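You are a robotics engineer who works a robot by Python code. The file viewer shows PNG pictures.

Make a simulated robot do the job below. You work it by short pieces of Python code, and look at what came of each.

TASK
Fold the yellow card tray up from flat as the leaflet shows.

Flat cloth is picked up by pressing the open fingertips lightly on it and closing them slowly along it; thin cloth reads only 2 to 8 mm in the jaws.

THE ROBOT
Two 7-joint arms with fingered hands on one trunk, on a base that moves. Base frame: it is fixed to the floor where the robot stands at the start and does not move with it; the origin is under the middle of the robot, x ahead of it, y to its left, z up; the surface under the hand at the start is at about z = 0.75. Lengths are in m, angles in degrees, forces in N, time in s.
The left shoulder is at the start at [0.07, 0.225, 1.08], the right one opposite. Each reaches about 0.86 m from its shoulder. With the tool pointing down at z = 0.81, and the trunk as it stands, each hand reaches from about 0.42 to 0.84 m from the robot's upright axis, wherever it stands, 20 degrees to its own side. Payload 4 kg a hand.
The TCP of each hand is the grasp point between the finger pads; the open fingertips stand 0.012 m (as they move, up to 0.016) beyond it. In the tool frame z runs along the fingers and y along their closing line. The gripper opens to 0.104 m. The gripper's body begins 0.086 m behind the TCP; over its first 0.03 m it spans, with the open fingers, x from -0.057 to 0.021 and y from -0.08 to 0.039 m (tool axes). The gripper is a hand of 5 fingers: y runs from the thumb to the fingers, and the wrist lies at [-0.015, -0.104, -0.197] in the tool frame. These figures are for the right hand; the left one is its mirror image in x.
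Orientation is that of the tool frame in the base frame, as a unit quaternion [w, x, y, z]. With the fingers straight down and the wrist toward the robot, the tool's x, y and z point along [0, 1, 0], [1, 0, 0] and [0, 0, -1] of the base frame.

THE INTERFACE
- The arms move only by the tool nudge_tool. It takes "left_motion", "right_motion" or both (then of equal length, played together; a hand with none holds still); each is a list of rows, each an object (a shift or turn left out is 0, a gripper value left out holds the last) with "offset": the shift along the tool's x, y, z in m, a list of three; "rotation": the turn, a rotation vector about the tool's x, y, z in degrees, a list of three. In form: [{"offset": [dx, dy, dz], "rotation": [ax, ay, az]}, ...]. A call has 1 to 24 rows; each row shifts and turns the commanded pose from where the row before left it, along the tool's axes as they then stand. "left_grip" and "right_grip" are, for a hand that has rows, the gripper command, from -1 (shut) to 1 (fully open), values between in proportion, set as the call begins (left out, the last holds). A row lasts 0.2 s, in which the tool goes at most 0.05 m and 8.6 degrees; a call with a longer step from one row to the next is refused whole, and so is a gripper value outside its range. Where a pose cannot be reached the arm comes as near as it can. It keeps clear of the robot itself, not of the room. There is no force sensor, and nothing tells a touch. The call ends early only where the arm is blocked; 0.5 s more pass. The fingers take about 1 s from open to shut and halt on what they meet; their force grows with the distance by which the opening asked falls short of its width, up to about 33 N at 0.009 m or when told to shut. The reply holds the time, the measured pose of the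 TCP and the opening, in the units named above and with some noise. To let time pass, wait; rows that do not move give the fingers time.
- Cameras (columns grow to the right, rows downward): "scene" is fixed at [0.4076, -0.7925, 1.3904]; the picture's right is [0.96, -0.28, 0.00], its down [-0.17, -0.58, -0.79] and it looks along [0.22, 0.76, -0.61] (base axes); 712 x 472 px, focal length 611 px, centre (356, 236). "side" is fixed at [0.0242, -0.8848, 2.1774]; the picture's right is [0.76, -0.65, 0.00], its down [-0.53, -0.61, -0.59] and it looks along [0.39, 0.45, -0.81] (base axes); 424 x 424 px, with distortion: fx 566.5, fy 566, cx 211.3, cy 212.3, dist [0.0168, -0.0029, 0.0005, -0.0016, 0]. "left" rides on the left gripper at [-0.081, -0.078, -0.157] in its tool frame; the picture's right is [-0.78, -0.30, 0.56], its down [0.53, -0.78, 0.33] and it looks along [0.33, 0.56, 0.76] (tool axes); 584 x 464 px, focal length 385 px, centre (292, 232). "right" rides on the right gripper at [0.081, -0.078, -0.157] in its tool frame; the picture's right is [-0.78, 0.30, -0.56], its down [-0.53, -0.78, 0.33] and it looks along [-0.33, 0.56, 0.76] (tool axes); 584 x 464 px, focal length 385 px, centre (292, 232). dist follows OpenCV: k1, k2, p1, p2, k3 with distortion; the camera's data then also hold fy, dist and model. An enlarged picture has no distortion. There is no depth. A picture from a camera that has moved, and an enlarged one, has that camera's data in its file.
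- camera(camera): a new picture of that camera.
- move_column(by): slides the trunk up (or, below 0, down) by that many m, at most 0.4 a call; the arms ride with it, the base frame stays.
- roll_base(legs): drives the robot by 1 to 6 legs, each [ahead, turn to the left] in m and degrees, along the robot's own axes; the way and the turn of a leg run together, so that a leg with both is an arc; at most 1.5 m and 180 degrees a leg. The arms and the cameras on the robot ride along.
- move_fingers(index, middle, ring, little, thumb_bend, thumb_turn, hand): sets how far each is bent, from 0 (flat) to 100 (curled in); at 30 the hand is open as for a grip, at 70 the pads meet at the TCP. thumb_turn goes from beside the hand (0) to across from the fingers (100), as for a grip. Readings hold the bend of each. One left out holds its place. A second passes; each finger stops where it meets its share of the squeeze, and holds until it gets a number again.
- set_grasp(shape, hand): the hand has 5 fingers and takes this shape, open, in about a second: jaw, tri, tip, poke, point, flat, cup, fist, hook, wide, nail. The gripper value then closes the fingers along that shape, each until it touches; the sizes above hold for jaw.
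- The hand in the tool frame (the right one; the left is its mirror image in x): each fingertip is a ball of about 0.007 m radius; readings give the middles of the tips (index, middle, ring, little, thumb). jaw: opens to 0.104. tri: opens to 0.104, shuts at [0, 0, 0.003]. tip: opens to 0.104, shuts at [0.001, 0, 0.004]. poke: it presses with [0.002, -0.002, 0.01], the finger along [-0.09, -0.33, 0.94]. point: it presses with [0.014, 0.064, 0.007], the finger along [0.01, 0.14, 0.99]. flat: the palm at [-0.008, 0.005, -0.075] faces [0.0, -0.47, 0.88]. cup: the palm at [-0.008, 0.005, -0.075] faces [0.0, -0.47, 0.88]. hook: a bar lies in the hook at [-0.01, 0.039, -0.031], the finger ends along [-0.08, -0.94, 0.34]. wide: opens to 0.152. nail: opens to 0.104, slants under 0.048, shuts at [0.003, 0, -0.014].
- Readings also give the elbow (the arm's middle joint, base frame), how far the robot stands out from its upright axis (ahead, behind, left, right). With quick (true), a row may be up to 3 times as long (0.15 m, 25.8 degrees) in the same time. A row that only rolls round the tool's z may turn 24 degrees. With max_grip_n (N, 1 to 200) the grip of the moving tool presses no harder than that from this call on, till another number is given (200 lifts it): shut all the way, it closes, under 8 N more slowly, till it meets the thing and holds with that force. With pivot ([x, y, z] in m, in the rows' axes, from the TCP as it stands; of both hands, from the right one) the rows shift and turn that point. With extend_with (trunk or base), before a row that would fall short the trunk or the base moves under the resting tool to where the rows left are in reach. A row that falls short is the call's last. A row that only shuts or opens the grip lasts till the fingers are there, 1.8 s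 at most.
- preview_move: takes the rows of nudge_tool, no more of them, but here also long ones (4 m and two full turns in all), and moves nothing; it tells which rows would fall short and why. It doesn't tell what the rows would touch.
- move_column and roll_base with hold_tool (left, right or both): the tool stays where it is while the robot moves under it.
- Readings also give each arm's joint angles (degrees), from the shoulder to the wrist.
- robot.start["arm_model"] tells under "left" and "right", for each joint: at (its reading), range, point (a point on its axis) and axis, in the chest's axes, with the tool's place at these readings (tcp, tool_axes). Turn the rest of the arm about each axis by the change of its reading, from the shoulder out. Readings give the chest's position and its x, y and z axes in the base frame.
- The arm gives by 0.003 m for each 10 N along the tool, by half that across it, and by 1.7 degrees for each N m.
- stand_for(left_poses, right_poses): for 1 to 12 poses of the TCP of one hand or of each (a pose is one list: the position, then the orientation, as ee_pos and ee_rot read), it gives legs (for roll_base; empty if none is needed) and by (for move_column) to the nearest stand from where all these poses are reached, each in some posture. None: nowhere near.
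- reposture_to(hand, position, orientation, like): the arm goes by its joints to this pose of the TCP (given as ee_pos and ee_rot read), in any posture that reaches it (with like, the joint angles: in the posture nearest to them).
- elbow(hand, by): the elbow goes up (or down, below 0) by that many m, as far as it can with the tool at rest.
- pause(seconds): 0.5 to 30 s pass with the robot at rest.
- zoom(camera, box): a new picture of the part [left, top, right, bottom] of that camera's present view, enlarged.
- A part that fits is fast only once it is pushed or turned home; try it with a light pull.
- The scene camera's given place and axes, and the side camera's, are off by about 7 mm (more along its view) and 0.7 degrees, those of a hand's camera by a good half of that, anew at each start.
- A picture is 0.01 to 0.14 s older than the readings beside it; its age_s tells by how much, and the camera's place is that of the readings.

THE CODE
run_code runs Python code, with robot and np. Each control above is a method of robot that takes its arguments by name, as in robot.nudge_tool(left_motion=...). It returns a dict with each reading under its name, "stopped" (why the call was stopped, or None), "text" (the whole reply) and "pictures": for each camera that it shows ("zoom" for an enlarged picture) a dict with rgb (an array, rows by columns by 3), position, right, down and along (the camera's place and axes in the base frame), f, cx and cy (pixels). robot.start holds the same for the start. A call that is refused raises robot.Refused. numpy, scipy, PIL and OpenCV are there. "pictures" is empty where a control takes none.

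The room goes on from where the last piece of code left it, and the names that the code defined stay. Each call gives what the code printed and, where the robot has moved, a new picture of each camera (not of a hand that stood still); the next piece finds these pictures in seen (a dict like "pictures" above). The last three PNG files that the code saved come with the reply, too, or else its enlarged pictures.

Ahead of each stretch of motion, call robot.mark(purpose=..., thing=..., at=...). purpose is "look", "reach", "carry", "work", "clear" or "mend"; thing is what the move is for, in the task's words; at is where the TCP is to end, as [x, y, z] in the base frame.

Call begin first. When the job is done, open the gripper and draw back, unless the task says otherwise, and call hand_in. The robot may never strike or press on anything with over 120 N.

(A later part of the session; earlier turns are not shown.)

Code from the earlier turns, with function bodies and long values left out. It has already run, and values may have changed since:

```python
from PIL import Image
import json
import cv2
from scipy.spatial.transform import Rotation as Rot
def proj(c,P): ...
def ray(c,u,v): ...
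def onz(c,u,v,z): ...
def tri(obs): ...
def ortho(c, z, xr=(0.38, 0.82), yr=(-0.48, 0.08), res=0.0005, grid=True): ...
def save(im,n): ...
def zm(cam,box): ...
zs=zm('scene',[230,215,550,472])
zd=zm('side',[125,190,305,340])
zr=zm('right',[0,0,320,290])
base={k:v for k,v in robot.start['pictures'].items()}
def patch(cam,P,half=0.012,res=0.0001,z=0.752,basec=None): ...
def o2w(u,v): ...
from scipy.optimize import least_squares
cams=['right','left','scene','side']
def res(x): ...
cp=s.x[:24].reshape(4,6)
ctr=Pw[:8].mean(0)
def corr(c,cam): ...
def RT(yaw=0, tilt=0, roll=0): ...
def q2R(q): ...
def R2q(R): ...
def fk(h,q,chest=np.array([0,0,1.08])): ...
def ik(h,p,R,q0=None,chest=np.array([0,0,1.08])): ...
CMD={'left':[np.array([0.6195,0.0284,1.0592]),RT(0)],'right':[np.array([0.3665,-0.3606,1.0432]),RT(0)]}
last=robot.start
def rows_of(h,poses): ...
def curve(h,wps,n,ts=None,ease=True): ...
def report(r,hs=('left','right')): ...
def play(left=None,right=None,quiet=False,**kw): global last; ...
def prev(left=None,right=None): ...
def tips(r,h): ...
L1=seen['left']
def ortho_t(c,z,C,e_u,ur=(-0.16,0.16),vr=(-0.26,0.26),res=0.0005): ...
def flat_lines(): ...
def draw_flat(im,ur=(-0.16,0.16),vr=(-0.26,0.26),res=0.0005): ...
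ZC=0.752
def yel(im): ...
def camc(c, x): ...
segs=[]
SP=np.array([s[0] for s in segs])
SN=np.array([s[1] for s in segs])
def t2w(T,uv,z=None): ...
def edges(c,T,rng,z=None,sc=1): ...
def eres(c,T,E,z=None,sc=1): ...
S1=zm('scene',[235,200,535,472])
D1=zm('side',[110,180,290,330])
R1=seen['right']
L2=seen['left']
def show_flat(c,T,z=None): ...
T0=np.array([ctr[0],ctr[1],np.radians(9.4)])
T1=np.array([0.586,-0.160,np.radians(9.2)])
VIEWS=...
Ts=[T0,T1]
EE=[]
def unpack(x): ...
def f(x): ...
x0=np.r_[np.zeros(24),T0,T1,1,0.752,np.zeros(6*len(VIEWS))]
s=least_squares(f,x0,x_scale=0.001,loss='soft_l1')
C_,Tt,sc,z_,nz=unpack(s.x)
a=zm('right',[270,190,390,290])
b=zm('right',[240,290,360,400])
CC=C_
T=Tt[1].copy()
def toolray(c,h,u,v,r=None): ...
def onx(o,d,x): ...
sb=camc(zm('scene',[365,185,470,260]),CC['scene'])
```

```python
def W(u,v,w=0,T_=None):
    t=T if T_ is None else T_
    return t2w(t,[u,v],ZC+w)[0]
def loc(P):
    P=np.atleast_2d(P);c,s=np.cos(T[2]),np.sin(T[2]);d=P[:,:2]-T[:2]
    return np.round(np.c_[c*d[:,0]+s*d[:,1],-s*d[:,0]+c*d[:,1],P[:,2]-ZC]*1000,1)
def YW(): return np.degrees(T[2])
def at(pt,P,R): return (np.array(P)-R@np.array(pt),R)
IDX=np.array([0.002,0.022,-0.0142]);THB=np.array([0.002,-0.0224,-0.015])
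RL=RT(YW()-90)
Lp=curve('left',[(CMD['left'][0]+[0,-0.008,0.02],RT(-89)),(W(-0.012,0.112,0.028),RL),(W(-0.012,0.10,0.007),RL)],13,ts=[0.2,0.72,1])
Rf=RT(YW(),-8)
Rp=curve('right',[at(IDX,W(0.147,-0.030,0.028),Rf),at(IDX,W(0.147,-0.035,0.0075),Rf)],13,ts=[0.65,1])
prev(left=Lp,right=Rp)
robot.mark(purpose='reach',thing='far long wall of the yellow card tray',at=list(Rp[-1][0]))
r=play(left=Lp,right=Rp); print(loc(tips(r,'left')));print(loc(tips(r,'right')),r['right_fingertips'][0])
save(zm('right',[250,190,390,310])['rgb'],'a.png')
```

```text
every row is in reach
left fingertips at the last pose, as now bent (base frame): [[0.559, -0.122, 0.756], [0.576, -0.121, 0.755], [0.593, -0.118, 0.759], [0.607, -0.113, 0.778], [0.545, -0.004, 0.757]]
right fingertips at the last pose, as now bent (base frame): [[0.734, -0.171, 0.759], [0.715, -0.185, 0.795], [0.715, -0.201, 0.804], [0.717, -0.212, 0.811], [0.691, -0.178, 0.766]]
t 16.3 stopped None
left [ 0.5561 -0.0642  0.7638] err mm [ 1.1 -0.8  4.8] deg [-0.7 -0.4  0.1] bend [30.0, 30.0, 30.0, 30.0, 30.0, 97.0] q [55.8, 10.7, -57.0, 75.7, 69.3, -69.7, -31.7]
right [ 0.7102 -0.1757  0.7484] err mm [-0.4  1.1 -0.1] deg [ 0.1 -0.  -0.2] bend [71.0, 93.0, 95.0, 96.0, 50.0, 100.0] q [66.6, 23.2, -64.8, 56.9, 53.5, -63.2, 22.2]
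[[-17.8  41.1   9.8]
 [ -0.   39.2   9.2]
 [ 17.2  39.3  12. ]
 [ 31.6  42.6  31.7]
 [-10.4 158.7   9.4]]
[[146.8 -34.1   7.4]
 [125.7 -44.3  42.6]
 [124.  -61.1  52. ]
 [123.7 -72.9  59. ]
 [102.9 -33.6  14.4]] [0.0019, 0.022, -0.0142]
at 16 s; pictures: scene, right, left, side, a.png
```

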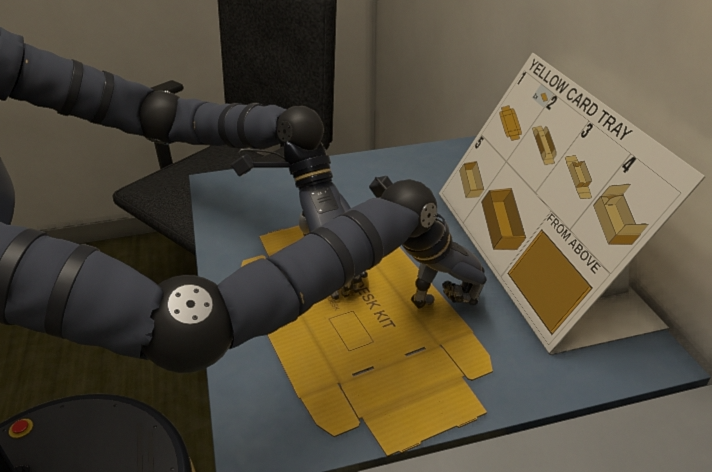

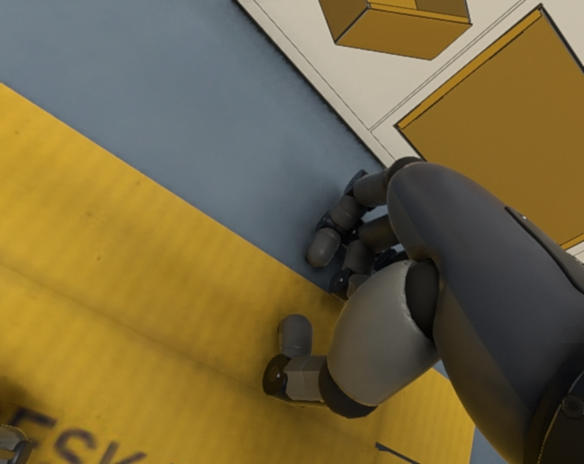

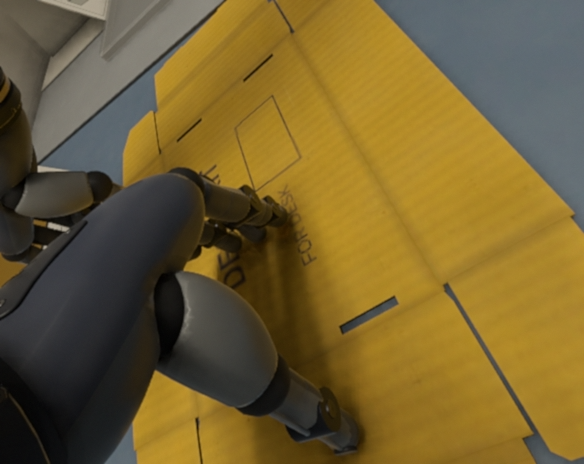

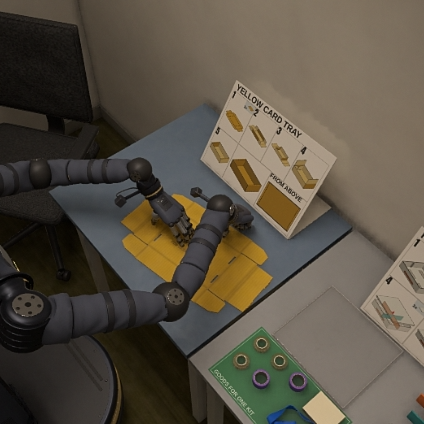

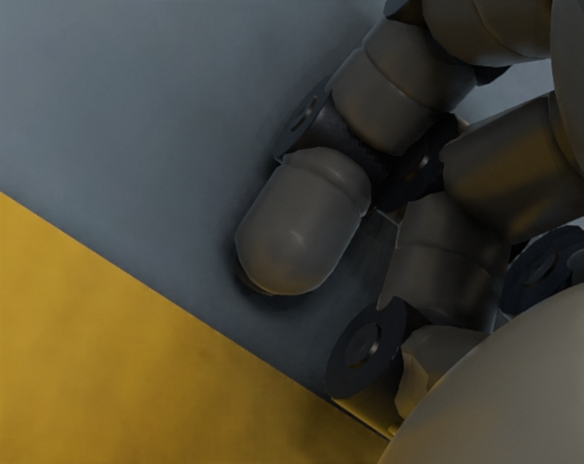

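```python
Rp=curve('right',[at(IDX,W(0.143,-0.035,0.0045),Rf)],2)
robot.mark(purpose='work',thing='far long wall of the yellow card tray',at=list(Rp[-1][0]))
r=play(right=Rp); print(loc(tips(r,'right'))[[0,4]],r['right_fingertips'][0])
save(zm('right',[270,210,370,290])['rgb'],'a.png')
```

```text
t 17.2 stopped None
left [ 0.5562 -0.0639  0.7638] err mm [ 1.2 -0.5  4.8] deg [-0.8 -0.3 -0. ] bend [30.0, 30.0, 30.0, 30.0, 30.0, 97.0] q [55.8, 10.7, -57.0, 75.7, 69.3, -69.7, -31.7]
right [ 0.7068 -0.1781  0.7461] err mm [ 0.1 -0.7  0.6] deg [ 0.2 -0.2 -0.1] bend [71.0, 93.0, 95.0, 96.0, 50.0, 100.0] q [66.0, 23.8, -64.8, 58.1, 53.1, -63.1, 22.8]
[[143.  -35.9   5.2]
 [ 99.1 -35.4  12. ]] [0.0019, 0.022, -0.0142]
at 17 s; pictures: scene, right, side, a.png
```

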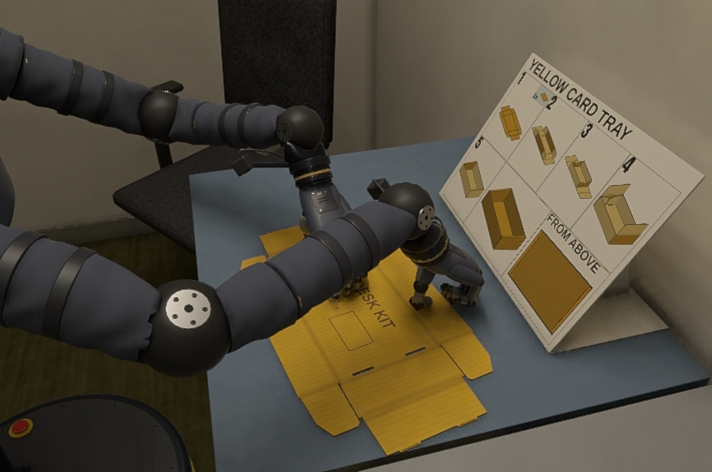

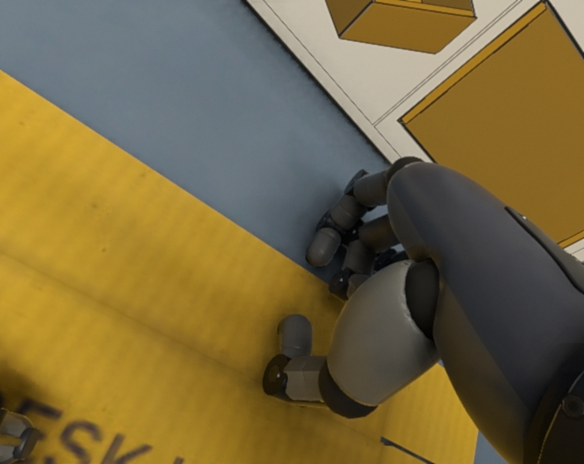

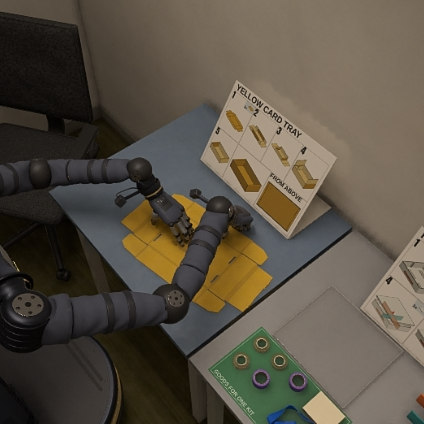

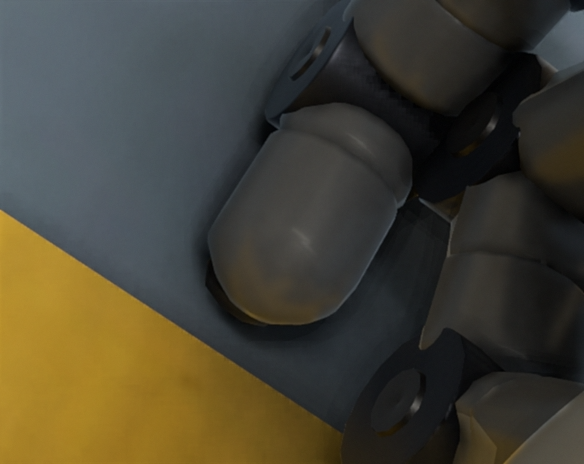

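```python
Rp=curve('right',[at(IDX,W(0.141,-0.035,0.003),Rf),at(IDX,W(0.134,-0.035,0.003),Rf)],4,ts=[0.3,1])
robot.mark(purpose='work',thing='far long wall of the yellow card tray',at=list(Rp[-1][0]))
r=play(right=Rp); print(loc(tips(r,'right'))[[0,4]],r['right_fingertips'][0])
save(zm('right',[270,210,370,290])['rgb'],'a.png');save(zm('scene',[400,260,510,340])['rgb'],'b.png')
```

```text
t 18.4 stopped None
left [ 0.556  -0.0642  0.7637] err mm [ 1.  -0.8  4.7] deg [-0.7 -0.2 -0. ] bend [30.0, 29.0, 30.0, 30.0, 30.0, 97.0] q [55.8, 10.7, -57.0, 75.6, 69.3, -69.7, -31.8]
right [ 0.7004 -0.1785  0.7479] err mm [2.6 0.4 3.9] deg [ 0.1 -0.4 -0.1] bend [68.0, 93.0, 95.0, 96.0, 50.0, 100.0] q [65.9, 25.8, -66.4, 61.7, 53.3, -63.2, 25.1]
[[138.3 -35.1   5. ]
 [ 92.7 -34.7  13.7]] [0.002, 0.024, -0.0124]
at 18 s; pictures: scene, right, side, a.png, b.png
```

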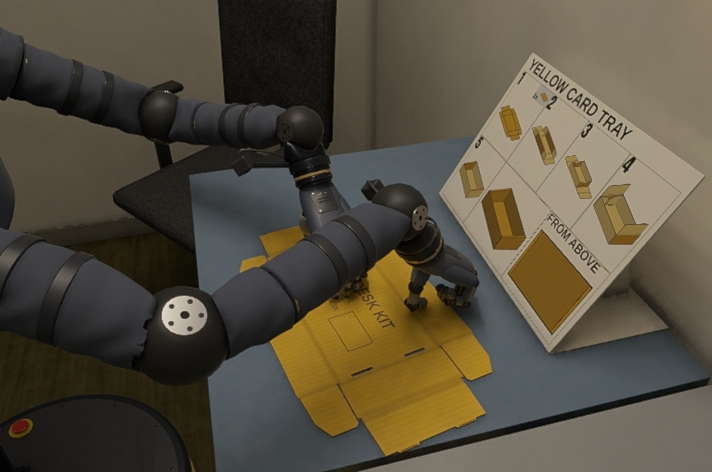

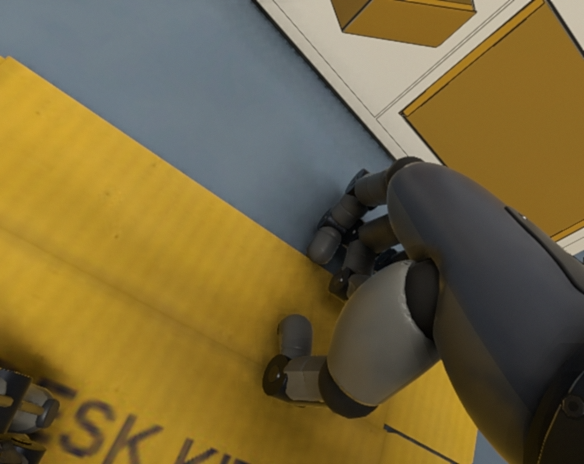

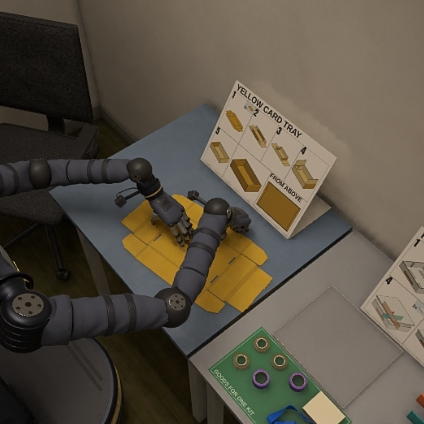

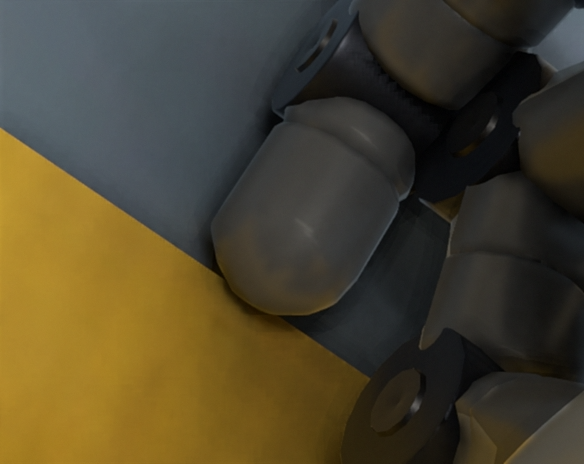

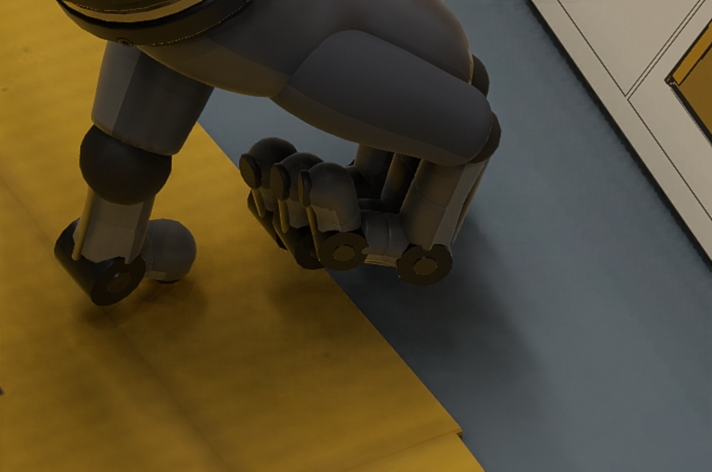

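```python
Rp=curve('right',[at(IDX,W(0.134,-0.035,0.006),Rf),at(IDX,W(0.134,-0.035,0.010),Rf),at(IDX,W(0.133,-0.035,0.018),Rf)],6,ts=[0.33,0.66,1],ease=False)
robot.mark(purpose='work',thing='far long wall of the yellow card tray',at=list(Rp[-1][0]))
r=play(right=Rp); print(loc(tips(r,'right'))[[0,4]],r['right_fingertips'][0])
save(zm('right',[270,210,370,290])['rgb'],'a.png');save(zm('scene',[400,260,510,400])['rgb'],'b.png')
```

```text
t 20.7 stopped None
left [ 0.5554 -0.0652  0.7637] err mm [ 0.4 -1.8  4.7] deg [-0.7 -0.2 -0.1] bend [30.0, 29.0, 30.0, 30.0, 30.0, 97.0] q [55.8, 10.5, -57.0, 75.6, 69.4, -69.7, -31.8]
right [ 0.6961 -0.1782  0.7574] err mm [-0.7  0.8 -1.6] deg [-0.   0.1 -0.2] bend [71.0, 93.0, 95.0, 96.0, 50.0, 100.0] q [66.7, 26.3, -66.1, 63.2, 53.7, -65.3, 25.4]
[[131.9 -34.5  14.4]
 [ 88.7 -33.7  23.4]] [0.0016, 0.0217, -0.0122]
at 21 s; pictures: scene, right, side, a.png, b.png
```

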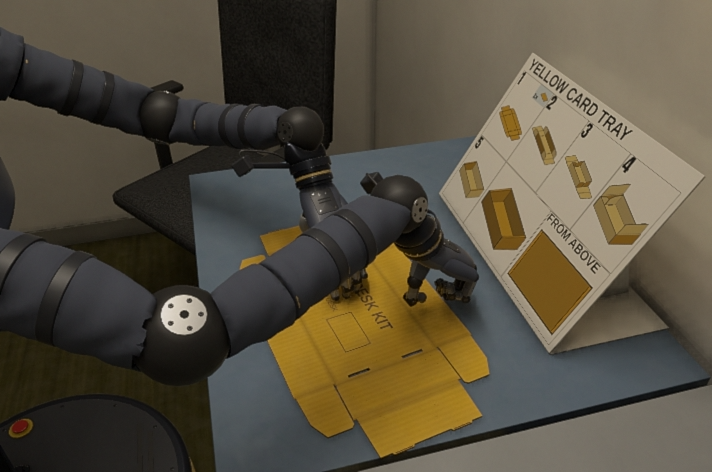

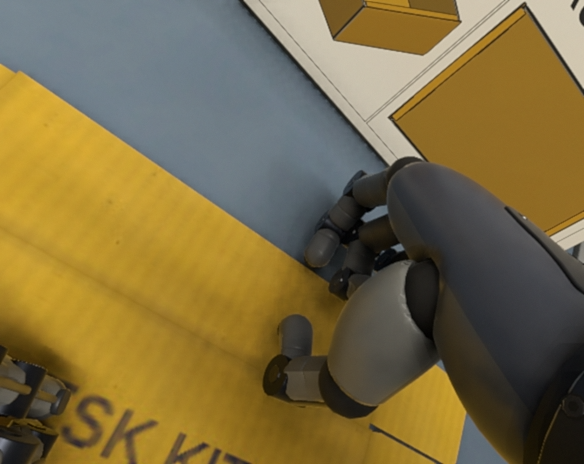

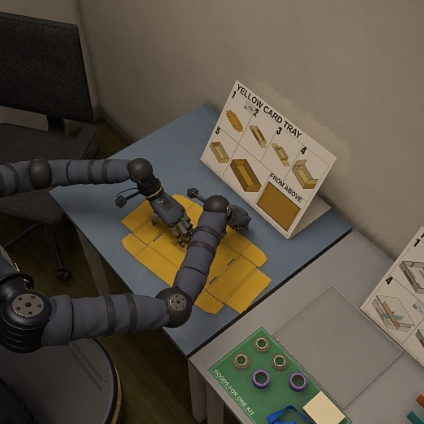

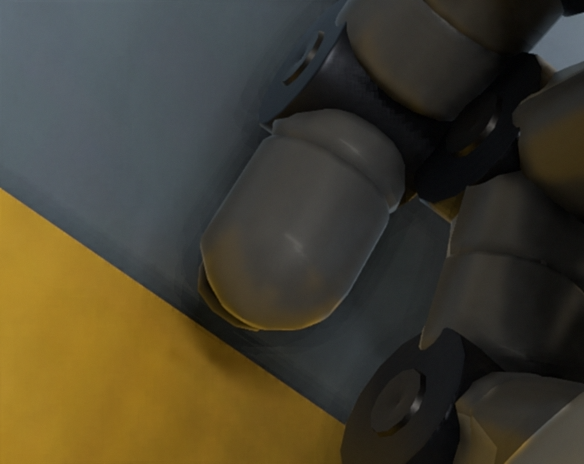

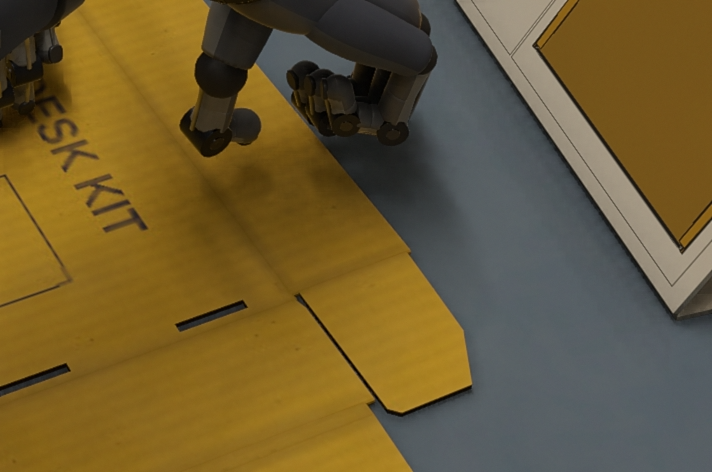

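```python
UB,UW,VE,VB,V1,V2,V3=0.0765,0.134,0.115,0.118,0.1762,0.1832,0.238
# state: x,y,yaw(rad); angles in degrees
ST=dict(x=T[0],y=T[1],yaw=np.degrees(T[2]),F=0,N=0,FL=0,FR=0,NL=0,NR=0,L1=0,L2=0,L3=0,R1=0,R2=0,R3=0,rx=0,ry=0,z=0)
def rot_about(P,o,ax,ang):
    return (P-o)@Rot.from_rotvec(np.array(ax,float)*np.radians(ang)).as_matrix().T+o
def fold(S,panel,uv,w=0):
    uv=np.atleast_2d(np.array(uv,float));P=np.c_[uv,np.full(len(uv),w)];m=-0.00075
    if panel in('FL','FR','NL','NR'):
        sv=1 if panel[1]=='L' else -1
        P=rot_about(P,np.array([0,sv*VE,m]),[sv,0,0],S[panel]); panel=panel[0]
    if panel in('F','N'):
        su=1 if panel=='F' else -1
        P=rot_about(P,np.array([su*UB,0,m]),[0,-su,0],S[panel])
    elif panel!='B':
        sv=1 if panel[0]=='L' else -1
        for k in range(int(panel[1]),0,-1):
            P=rot_about(P,np.array([0,sv*[VB,V1,V2][k-1],m]),[sv,0,0],S[panel[0]+str(k)])
    return P@Rot.from_euler('xyz',[S['rx'],S['ry'],S['yaw']],degrees=True).as_matrix().T+[S['x'],S['y'],ZC+S['z']/1000]
POLY=[]
for su,a_ in((1,'F'),(-1,'N')):
    POLY.append((a_,[(su*UB,VE),(su*UW,VE),(su*UW,-VE),(su*UB,-VE),(su*UB,VE)]))
    for sv,b_ in((1,'L'),(-1,'R')):
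        POLY.append((a_+b_,[(su*u,sv*v) for u,v in[(.1322,VE),(.129,.163),(.116,.1865),(.083,.1865),(.0795,.183),(.0785,VE)]]))
        POLY.append(('B',[(su*u,sv*v) for u,v in[(.0244,.109),(.0562,.109),(.0562,.1134),(.0244,.1134),(.0244,.109)]]))
for sv,b_ in((1,'L'),(-1,'R')):
    POLY.append((b_+'1',[(u,sv*v) for u,v in[(.0776,VB),(.0776,V1),(-.0776,V1),(-.0776,VB),(.0776,VB)]]))
    POLY.append((b_+'3',[(u,sv*v) for u,v in[(.0735,V2),(.0706,V3),(.055,V3),(.054,V3+.0028),(.027,V3+.0028),(.026,V3),(-.026,V3),(-.027,V3+.0028),(-.054,V3+.0028),(-.055,V3),(-.0706,V3),(-.0735,V2),(.0735,V2)]]))
def overlay(c,S,col=(255,0,0),up=1):
    im=np.ascontiguousarray(c['rgb'].copy())
    if up!=1: im=cv2.resize(im,None,fx=up,fy=up,interpolation=cv2.INTER_CUBIC)
    for pn,pl in POLY:
        P=fold(S,pn,pl)
        for a,b in zip(P[:-1],P[1:]):
            if min((a-c['position'])@c['along'],(b-c['position'])@c['along'])<0.03: continue
            uv=(proj(c,np.array([a,b]))+0.5)*up-0.5
            if np.abs(uv).max()<1e4: cv2.line(im,tuple(np.int32(uv[0]*16)),tuple(np.int32(uv[1]*16)),col,1,cv2.LINE_AA,4)
    return im
ES=[]
for su,a_ in((1,'F'),(-1,'N')):
    for sv,b_ in((1,'L'),(-1,'R')):
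        for pn,p,q,nr in [(a_,(UW,0),(UW,.112),(1,0)),(b_+'3',(.069,V3),(.058,V3),(0,1)),(b_+'3',(.022,V3),(0,V3),(0,1)),(b_+'3',(.0733,.186),(.0707,.236),(1,0)),
            (a_+b_,(.114,.1865),(.086,.1865),(0,1)),(a_+b_,(.1279,.165),(.1171,.1845),(.875,.484)),(a_+b_,(.132,.119),(.1292,.160),(1,0.07)),
            ('B',(.026,.109),(.055,.109),(0,1)),('B',(.026,.1134),(.055,.1134),(0,-1)),('B',(.0244,.1107),(.0244,.1117),(1,0)),('B',(.0562,.1107),(.0562,.1117),(-1,0))]:
            p=np.array(p)*[su,sv];q=np.array(q)*[su,sv];nr=np.array(nr)*[su,sv]
            for t in np.linspace(0,1,max(2,int(np.linalg.norm(q-p)/0.005))): ES.append((pn,p+(q-p)*t,nr/np.linalg.norm(nr)))
PAN=sorted(set(e[0] for e in ES));EP={pn:(np.array([e[1] for e in ES if e[0]==pn]),np.array([e[2] for e in ES if e[0]==pn])) for pn in PAN}
def find(c,S,rng,pans=None):
    Y=cv2.GaussianBlur(yel(c['rgb'])*np.sqrt(c['rgb'][...,0].astype(np.float32)/150),(0,0),0.6);Hh,Ww=Y.shape;out={}
    for pn in (pans or PAN):
        p,n=EP[pn];t=np.c_[-n[:,1],n[:,0]]
        P=fold(S,pn,p);dep=(P-c['position'])@c['along'];a=proj(c,P);b=proj(c,fold(S,pn,p+t*0.001));d=proj(c,fold(S,pn,p+n*0.001))
        tt=(b-a)/np.linalg.norm(b-a,axis=1)[:,None];nn=np.c_[-tt[:,1],tt[:,0]];nn*=np.sign(((d-a)*nn).sum(1))[:,None]
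        l=[]
        for i in range(len(p)):
            if dep[i]<0.03: continue
            R_=min(rng,0.002 if pn=='B' else 1)*c['f']/dep[i]; ts=np.linspace(-R_,R_,61);uv=a[i]+ts[:,None]*nn[i]
            if uv.min()<2 or uv[:,0].max()>Ww-3 or uv[:,1].max()>Hh-3: continue
            y=cv2.remap(Y,uv[None,:,0].astype(np.float32),uv[None,:,1].astype(np.float32),cv2.INTER_LINEAR)[0]
            if y.max()-y.min()<0.45: continue
            th=(y.max()+y.min())/2;k=np.where((y[:-1]>th)&(y[1:]<=th))[0]
            if len(k)==1: l.append((i,uv[k[0]],nn[i],dep[i]/c['f']))
        if l: out[pn]=[np.array(z) for z in zip(*l)]
    return out
def fit(cs,S,keys,rngs=(0.008,0.004,0.002),pans=None):
    S=dict(S);sc_=np.array([0.001 if k in'xy' and len(k)==1 else 1 for k in keys])
    for rng in rngs:
        Fd=[find(c,S,rng,pans) for c in cs];x0=np.array([S[k] for k in keys],float)
        def f(x):
            S2=dict(S);S2.update(zip(keys,x0+x*sc_));r=[x*0.02]
            for c,F_ in zip(cs,Fd):
                for pn,(i,uv,nn,m) in F_.items(): r.append(((proj(c,fold(S2,pn,EP[pn][0][i]))-uv)*nn).sum(1)*m*1000)
            return np.concatenate(r)
        s=least_squares(f,np.zeros(len(keys)),loss='soft_l1',f_scale=0.3);S.update(zip(keys,x0+s.x*sc_))
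    print({k:round(float(S[k]),4 if k in('x','y') else 1) for k in keys},'n',len(s.fun),'med',np.round(np.median(np.abs(s.fun)),2))
    return S
def zc(cam,box): return camc(zm(cam,box),CC[cam])
SB=[235,200,535,472];DB=[110,170,290,330]
s1=zc('scene',SB);d1=zc('side',DB);s2=zc('scene',[380,300,510,420]);r1=zc('right',[0,0,584,464])
ST=fit([s1,d1],ST,['x','y','yaw'],pans=['B','N','NL','NR','R3','L3'])
ST=fit([s1,d1,s2],ST,['x','y','yaw','F','FR','FL'])
save(overlay(s1,ST,up=1.5),'a.png');save(overlay(r1,ST,up=1.5),'b.png');save(overlay(s2,ST),'c.png')
```

```text
{'x': 0.5783, 'y': -0.1552, 'yaw': 8.1} n 261 med 0.13
{'x': 0.5783, 'y': -0.1551, 'yaw': 8.1, 'F': 1.3, 'FR': -0.5, 'FL': -0.3} n 427 med 0.13
at 21 s; pictures: a.png, b.png, c.png
```

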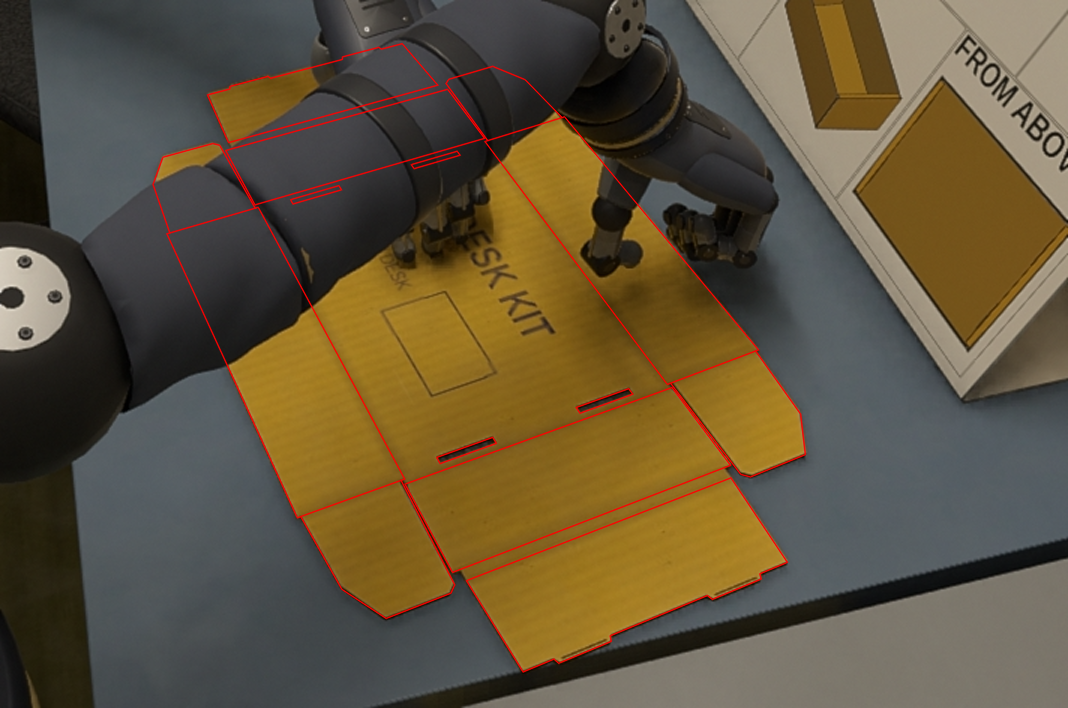

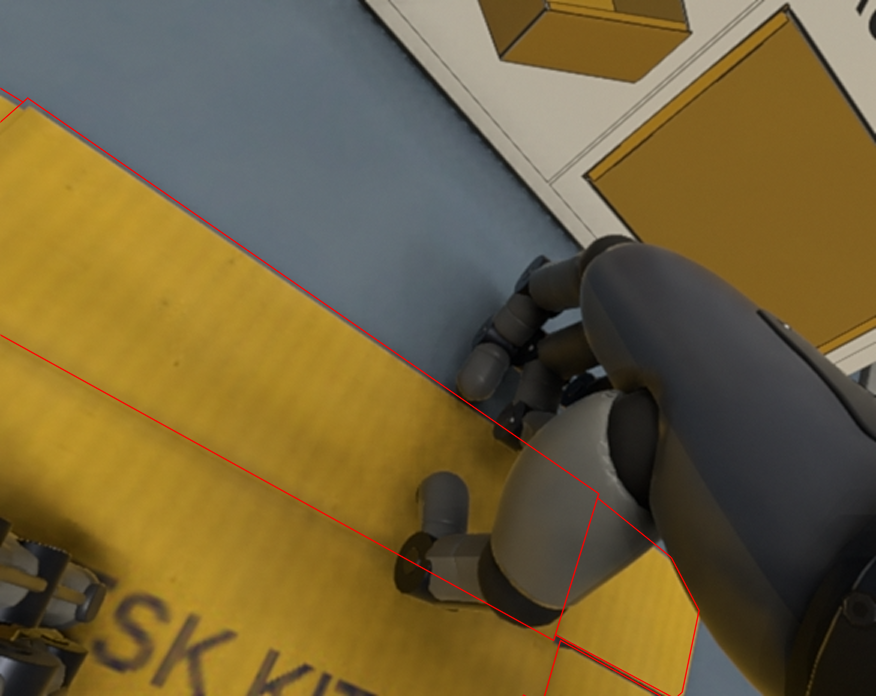

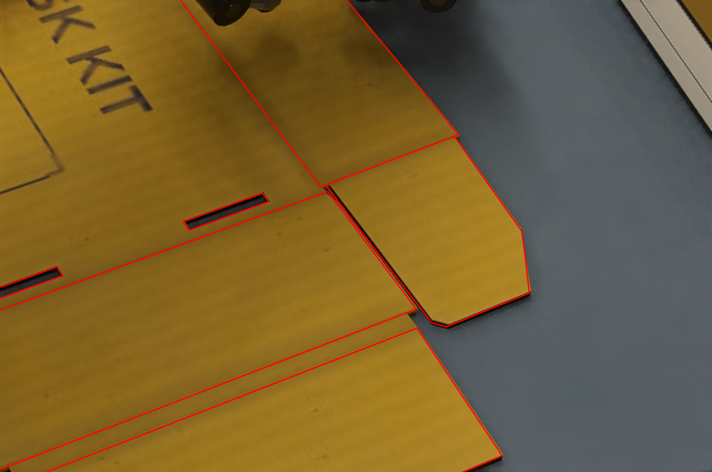

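```python
import os,glob
fs=sorted(glob.glob('/workdir/runs/start0/*'));print([os.path.basename(f) for f in fs if 'zoom' not in f])
print([os.path.basename(f) for f in fs if 'zoom' in f][-16:])
im=Image.open([f for f in fs if 'zoom' in f][-1]);print(im.info)
```

```text
['a.png', 'b.png', 'blank.png', 'blank2.png', 'c.png', 'leaf.png', 'now.json', 'pics', 'printed.txt']
[]
Traceback (most recent call last):
  File "code22", line 5, in <module>
    im=Image.open([f for f in fs if 'zoom' in f][-1]);print(im.info)
                  ~~~~~~~~~~~~~~~~~~~~~~~~~~~~~~^^^^
IndexError: list index out of range
at 21 s; pictures: none, as the robot has not moved
```

```python
fs=sorted(glob.glob('/workdir/runs/start0/pics/*'));print([os.path.basename(f) for f in fs][-45:])
print(Image.open(fs[-1]).info)
```

```text
['108_scene.png', '108_side.json', '108_side.png', '110_zoom.json', '110_zoom.png', '111_left.json', '111_left.png', '111_right.json', '111_right.png', '111_scene.json', '111_scene.png', '111_side.json', '111_side.png', '113_zoom.json', '113_zoom.png', '114_zoom.json', '114_zoom.png', '115_left.json', '115_left.png', '115_right.json', '115_right.png', '115_scene.json', '115_scene.png', '115_side.json', '115_side.png', '117_zoom.json', '117_zoom.png', '118_zoom.json', '118_zoom.png', '119_left.json', '119_left.png', '119_right.json', '119_right.png', '119_scene.json', '119_scene.png', '119_side.json', '119_side.png', '120_zoom.json', '120_zoom.png', '121_zoom.json', '121_zoom.png', '122_zoom.json', '122_zoom.png', '123_zoom.json', '123_zoom.png']
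{}
at 21 s; pictures: none, as the robot has not moved
```

```python
def load(n):
    j=json.load(open(f'/workdir/runs/start0/pics/{n}.json')); c={k:(np.array(v) if isinstance(v,list) else v) for k,v in j.items()}
    c['rgb']=np.array(Image.open(f'/workdir/runs/start0/pics/{n}.png').convert('RGB')); return c
ns=[os.path.basename(f)[:-4] for f in fs if f.endswith('scene.png')];print(ns)
print(load(ns[-1]).keys())
for n in ns[-5:]:
    S=dict(ST);S.update(F=0,FR=0,FL=0);print(n,end=' ');fit([camc(load(n),CC['scene'])],S,['x','y','yaw'])
```

```text
['000_scene', '001_scene', '090_scene', '094_scene', '098_scene', '108_scene', '111_scene', '115_scene', '119_scene']
dict_keys(['position', 'right', 'down', 'along', 'f', 'cx', 'cy', 'age_s', 'rgb'])
098_scene {'x': 0.5828, 'y': -0.1605, 'yaw': 9.3} n 184 med 0.06
108_scene {'x': 0.5819, 'y': -0.1536, 'yaw': 9.2} n 138 med 0.04
111_scene {'x': 0.582, 'y': -0.1536, 'yaw': 9.2} n 124 med 0.04
115_scene {'x': 0.5811, 'y': -0.1542, 'yaw': 8.9} n 120 med 0.04
119_scene {'x': 0.5785, 'y': -0.1548, 'yaw': 8.1} n 127 med 0.08
at 21 s; pictures: none, as the robot has not moved
```

```python
def mark_tips(c,h,r=None,rad=0.007):
    r=r or last;im=np.ascontiguousarray(c['rgb'].copy())
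    for p in tips(r,h):
        d=(p-c['position'])@c['along']
        if d<0.02: continue
        uv=proj(c,p);g=proj(c,[p[0],p[1],ZC])
        if np.abs(uv).max()<3000:
            cv2.circle(im,tuple(np.int32(uv*16)),int(rad*c['f']/d*16),(0,255,0),1,cv2.LINE_AA,4);cv2.drawMarker(im,tuple(np.int32(g)),(255,0,0),0,9,1)
    return im
a=zc('scene',[310,250,400,310]);b=zc('right',[0,340,100,440]);c=zc('left',[210,170,310,260]);d=zc('left',[290,384,390,464])
save(mark_tips(a,'left'),'a.png');save(np.hstack([mark_tips(b,'left'),mark_tips(c,'left'),mark_tips(d,'left')]),'b.png')
e=zc('right',[270,210,370,290]);f_=zc('right',[245,300,345,380]);save(np.hstack([mark_tips(e,'right'),mark_tips(f_,'right')]),'c.png')
```

```text
at 21 s; pictures: a.png, b.png, c.png
```

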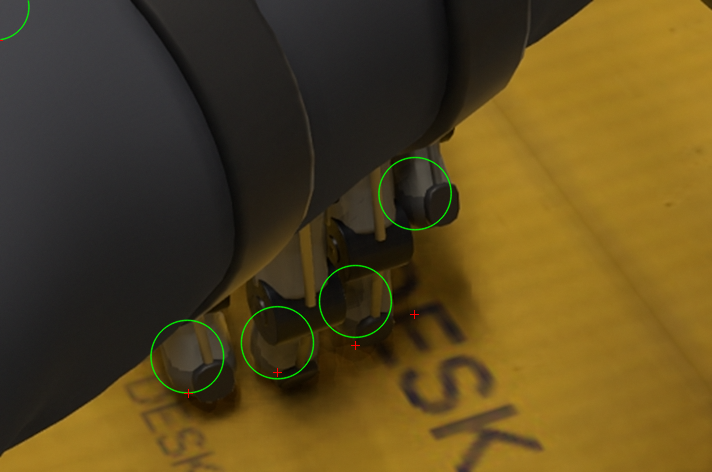

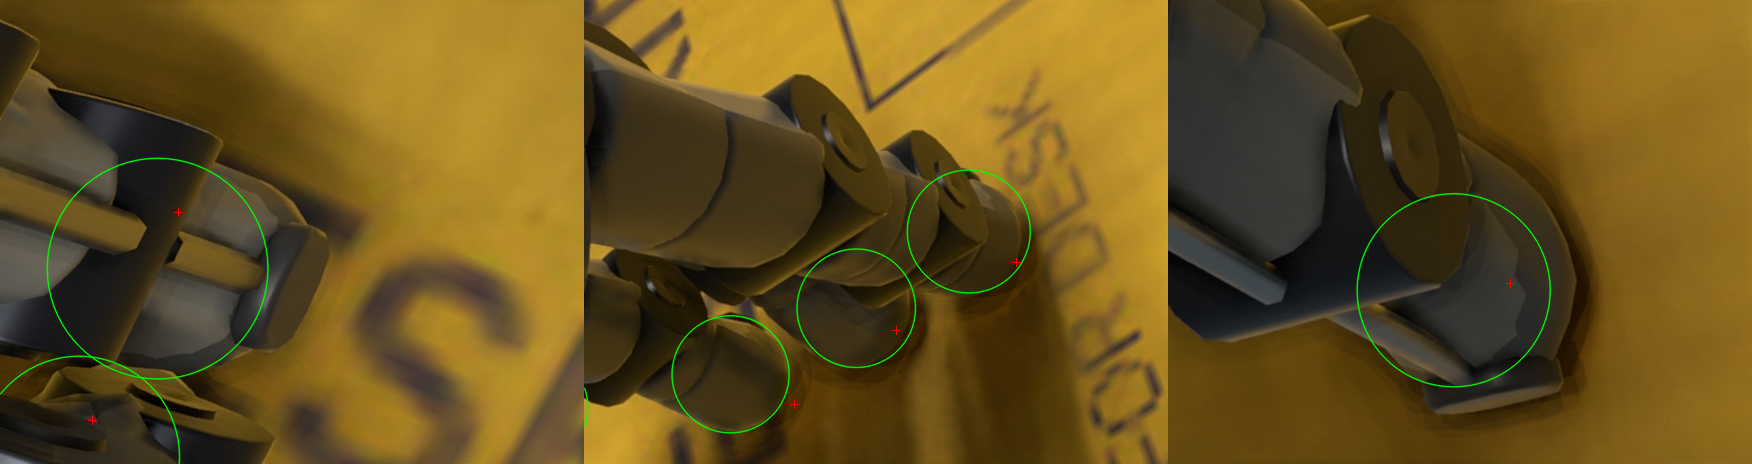

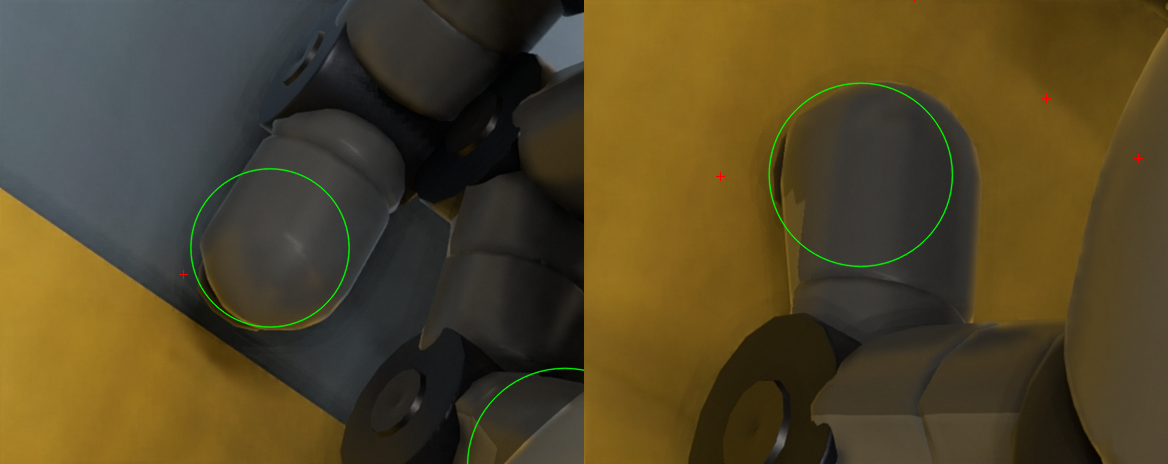

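```python
for i in range(4):
    c=robot.camera(camera='right')['pictures']['right'];print(c['position'],c['along'],c['age_s'])
for n in ['111_right','115_right','119_right']:
    c=camc(load(n),CC['right']);S=dict(ST);S.update(F=0,FR=0,FL=0);print(n,c['position']);fit([c],S,['x','y','yaw'],pans=['F','B','FR'])
save(np.hstack([load(n)['rgb'] for n in ['110_zoom','113_zoom']]),'a.png')
save(zc('scene',[440,385,500,430])['rgb'],'b.png')
```

```text
[ 0.628  -0.1077  0.9253] [ 0.4911 -0.2598 -0.8315] 0.03
[ 0.628  -0.1077  0.9253] [ 0.4911 -0.2598 -0.8315] 0.03
[ 0.628  -0.1077  0.9253] [ 0.4911 -0.2598 -0.8315] 0.03
[ 0.628  -0.1077  0.9253] [ 0.4911 -0.2598 -0.8315] 0.03
111_right [ 0.6349 -0.1054  0.9145]
{'x': 0.581, 'y': -0.1516, 'yaw': 9.0} n 40 med 0.04
115_right [ 0.6259 -0.1055  0.9163]
{'x': 0.5809, 'y': -0.1544, 'yaw': 8.9} n 40 med 0.03
119_right [ 0.6236 -0.1068  0.927 ]
{'x': 0.5774, 'y': -0.1559, 'yaw': 8.2} n 48 med 0.04
at 21 s; pictures: a.png, b.png
```

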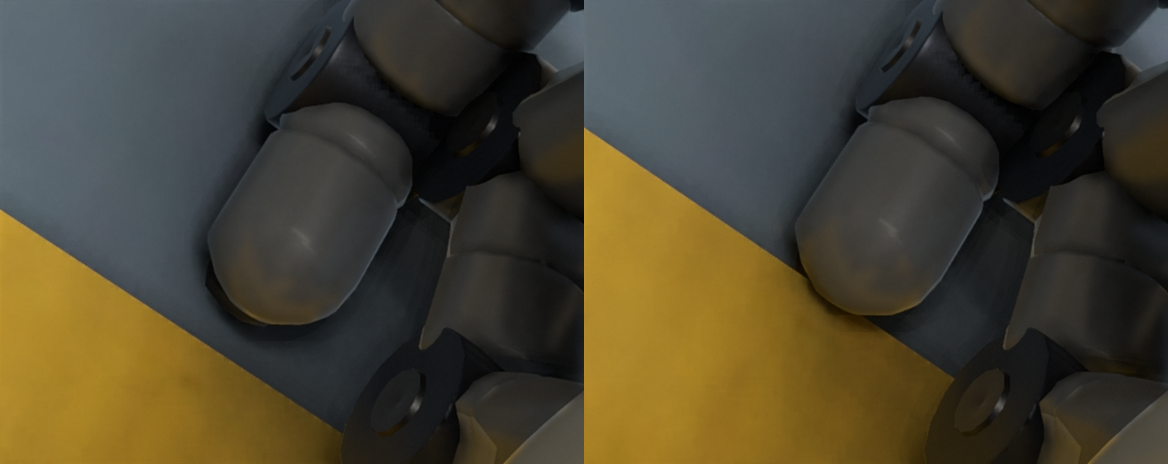

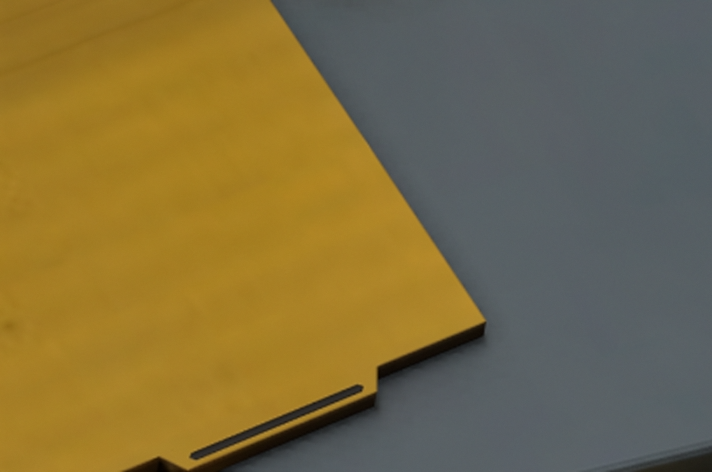

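```python
def sync():
    global T
    T=np.array([ST['x'],ST['y'],np.radians(ST['yaw'])])
ST.update(F=0,FR=0,FL=0);sync()
Rf=RT(YW(),5)
Rp=curve('right',[at(IDX,W(0.145,-0.035,0.013),RT(YW(),0)),at(IDX,W(0.145,-0.035,0.005),Rf)],6,ts=[0.6,1])
Lp=curve('left',[(CMD['left'][0]+[0,0,-0.003],CMD['left'][1])],6)
robot.mark(purpose='mend',thing='far long wall of the yellow card tray',at=list(Rp[-1][0]))
r=robot.move_fingers(thumb_turn=45,hand='right');print(r['right_fingertips'],r['right_bend'])
th=np.array(r['right_fingertips'][4]);print(loc(Rp[-1][0]+Rf@th))
if loc(Rp[-1][0]+Rf@th)[0,2]>12:
    r=play(left=Lp,right=Rp); print(loc(tips(r,'right'))[[0,4]],r['right_fingertips'][0]);print(loc(tips(r,'left')))
save(zm('right',[270,210,370,290])['rgb'],'a.png')
```

```text
[[0.0016, 0.0217, -0.0122], [-0.0083, -0.0037, -0.0462], [-0.0251, -0.0067, -0.0553], [-0.0369, -0.0079, -0.0622], [0.0446, -0.0221, -0.023]] [71.0, 93.0, 95.0, 96.0, 50.0, 68.0]
[[100.3   7.6   9.9]]
at 22 s; pictures: scene, right, side, a.png
```

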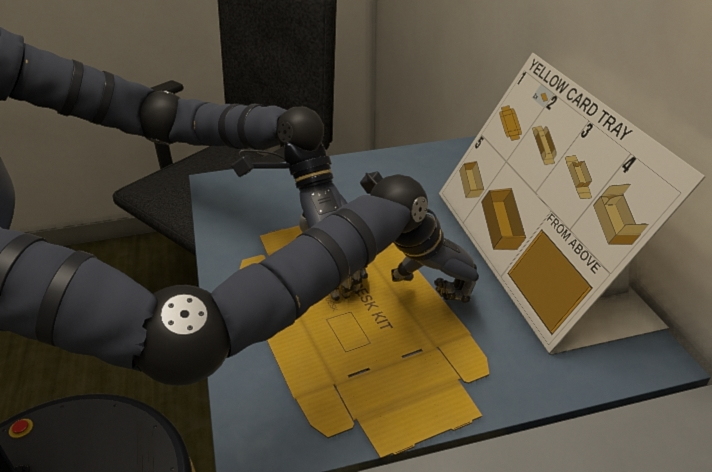

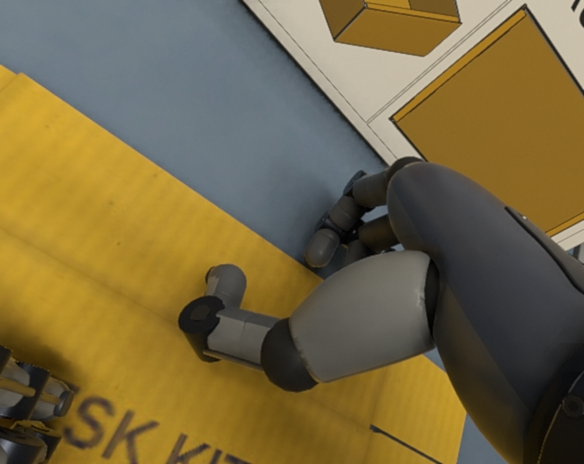

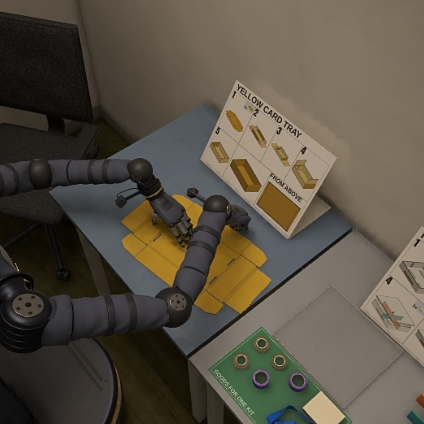

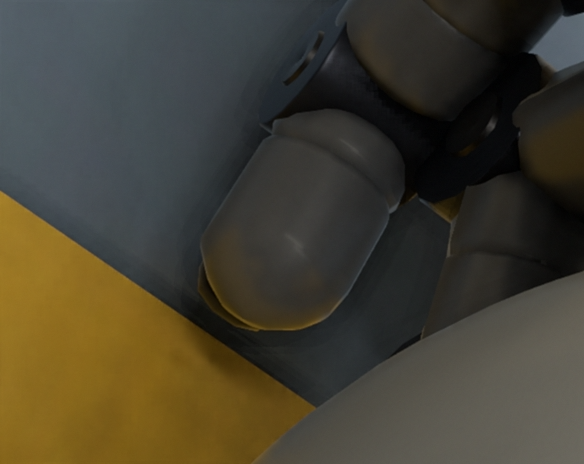

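```python
IDX2=np.array([0.0017,0.0218,-0.0126])
Rp=curve('right',[at(IDX2,W(0.145,-0.035,0.013),RT(YW(),0)),at(IDX2,W(0.145,-0.035,0.005),Rf)],6,ts=[0.6,1])
r=robot.move_fingers(thumb_turn=10,hand='right');print(r['right_fingertips'],r['right_bend'])
th=np.array(r['right_fingertips'][4]);print(loc(Rp[-1][0]+Rf@th))
if loc(Rp[-1][0]+Rf@th)[0,2]>14:
    r=play(left=Lp,right=Rp); print(loc(tips(r,'right'))[[0,4]],r['right_fingertips'][0]);print(loc(tips(r,'left')))
save(zm('right',[270,210,370,290])['rgb'],'a.png');save(zm('scene',[410,265,490,320])['rgb'],'b.png')
```

```text
[[0.0016, 0.0217, -0.0122], [-0.0083, -0.0037, -0.0462], [-0.0251, -0.0067, -0.0553], [-0.0363, -0.0077, -0.0611], [0.076, -0.0086, -0.0576]] [71.0, 93.0, 95.0, 96.0, 50.0, 17.0]
[[110.8  39.3  47.2]]
t 24.9 stopped None
left [ 0.5561 -0.0664  0.7623] err mm [ 1.1 -3.   6.3] deg [-1.1 -0.4 -0. ] bend [30.0, 30.0, 30.0, 30.0, 34.0, 97.0] q [55.5, 10.5, -56.9, 75.7, 69.2, -69.2, -31.9]
right [ 0.7061 -0.1728  0.7423] err mm [-0.5  1.1 -0.2] deg [ 0.1 -0.1 -0.1] bend [71.0, 93.0, 95.0, 96.0, 45.0, 6.0] q [60.2, 30.4, -65.9, 72.4, 39.9, -53.3, 36.6]
[[144.5 -34.    4.4]
 [114.8  43.7  58. ]] [0.0016, 0.0217, -0.0122]
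[[-15.2  32.9   8.8]
 [  3.3  31.8   7.1]
 [ 19.9  31.7  10.9]
 [ 34.2  35.4  30.6]
 [-11.  150.8   8.1]]
at 25 s; pictures: scene, right, left, side, a.png, b.png
```

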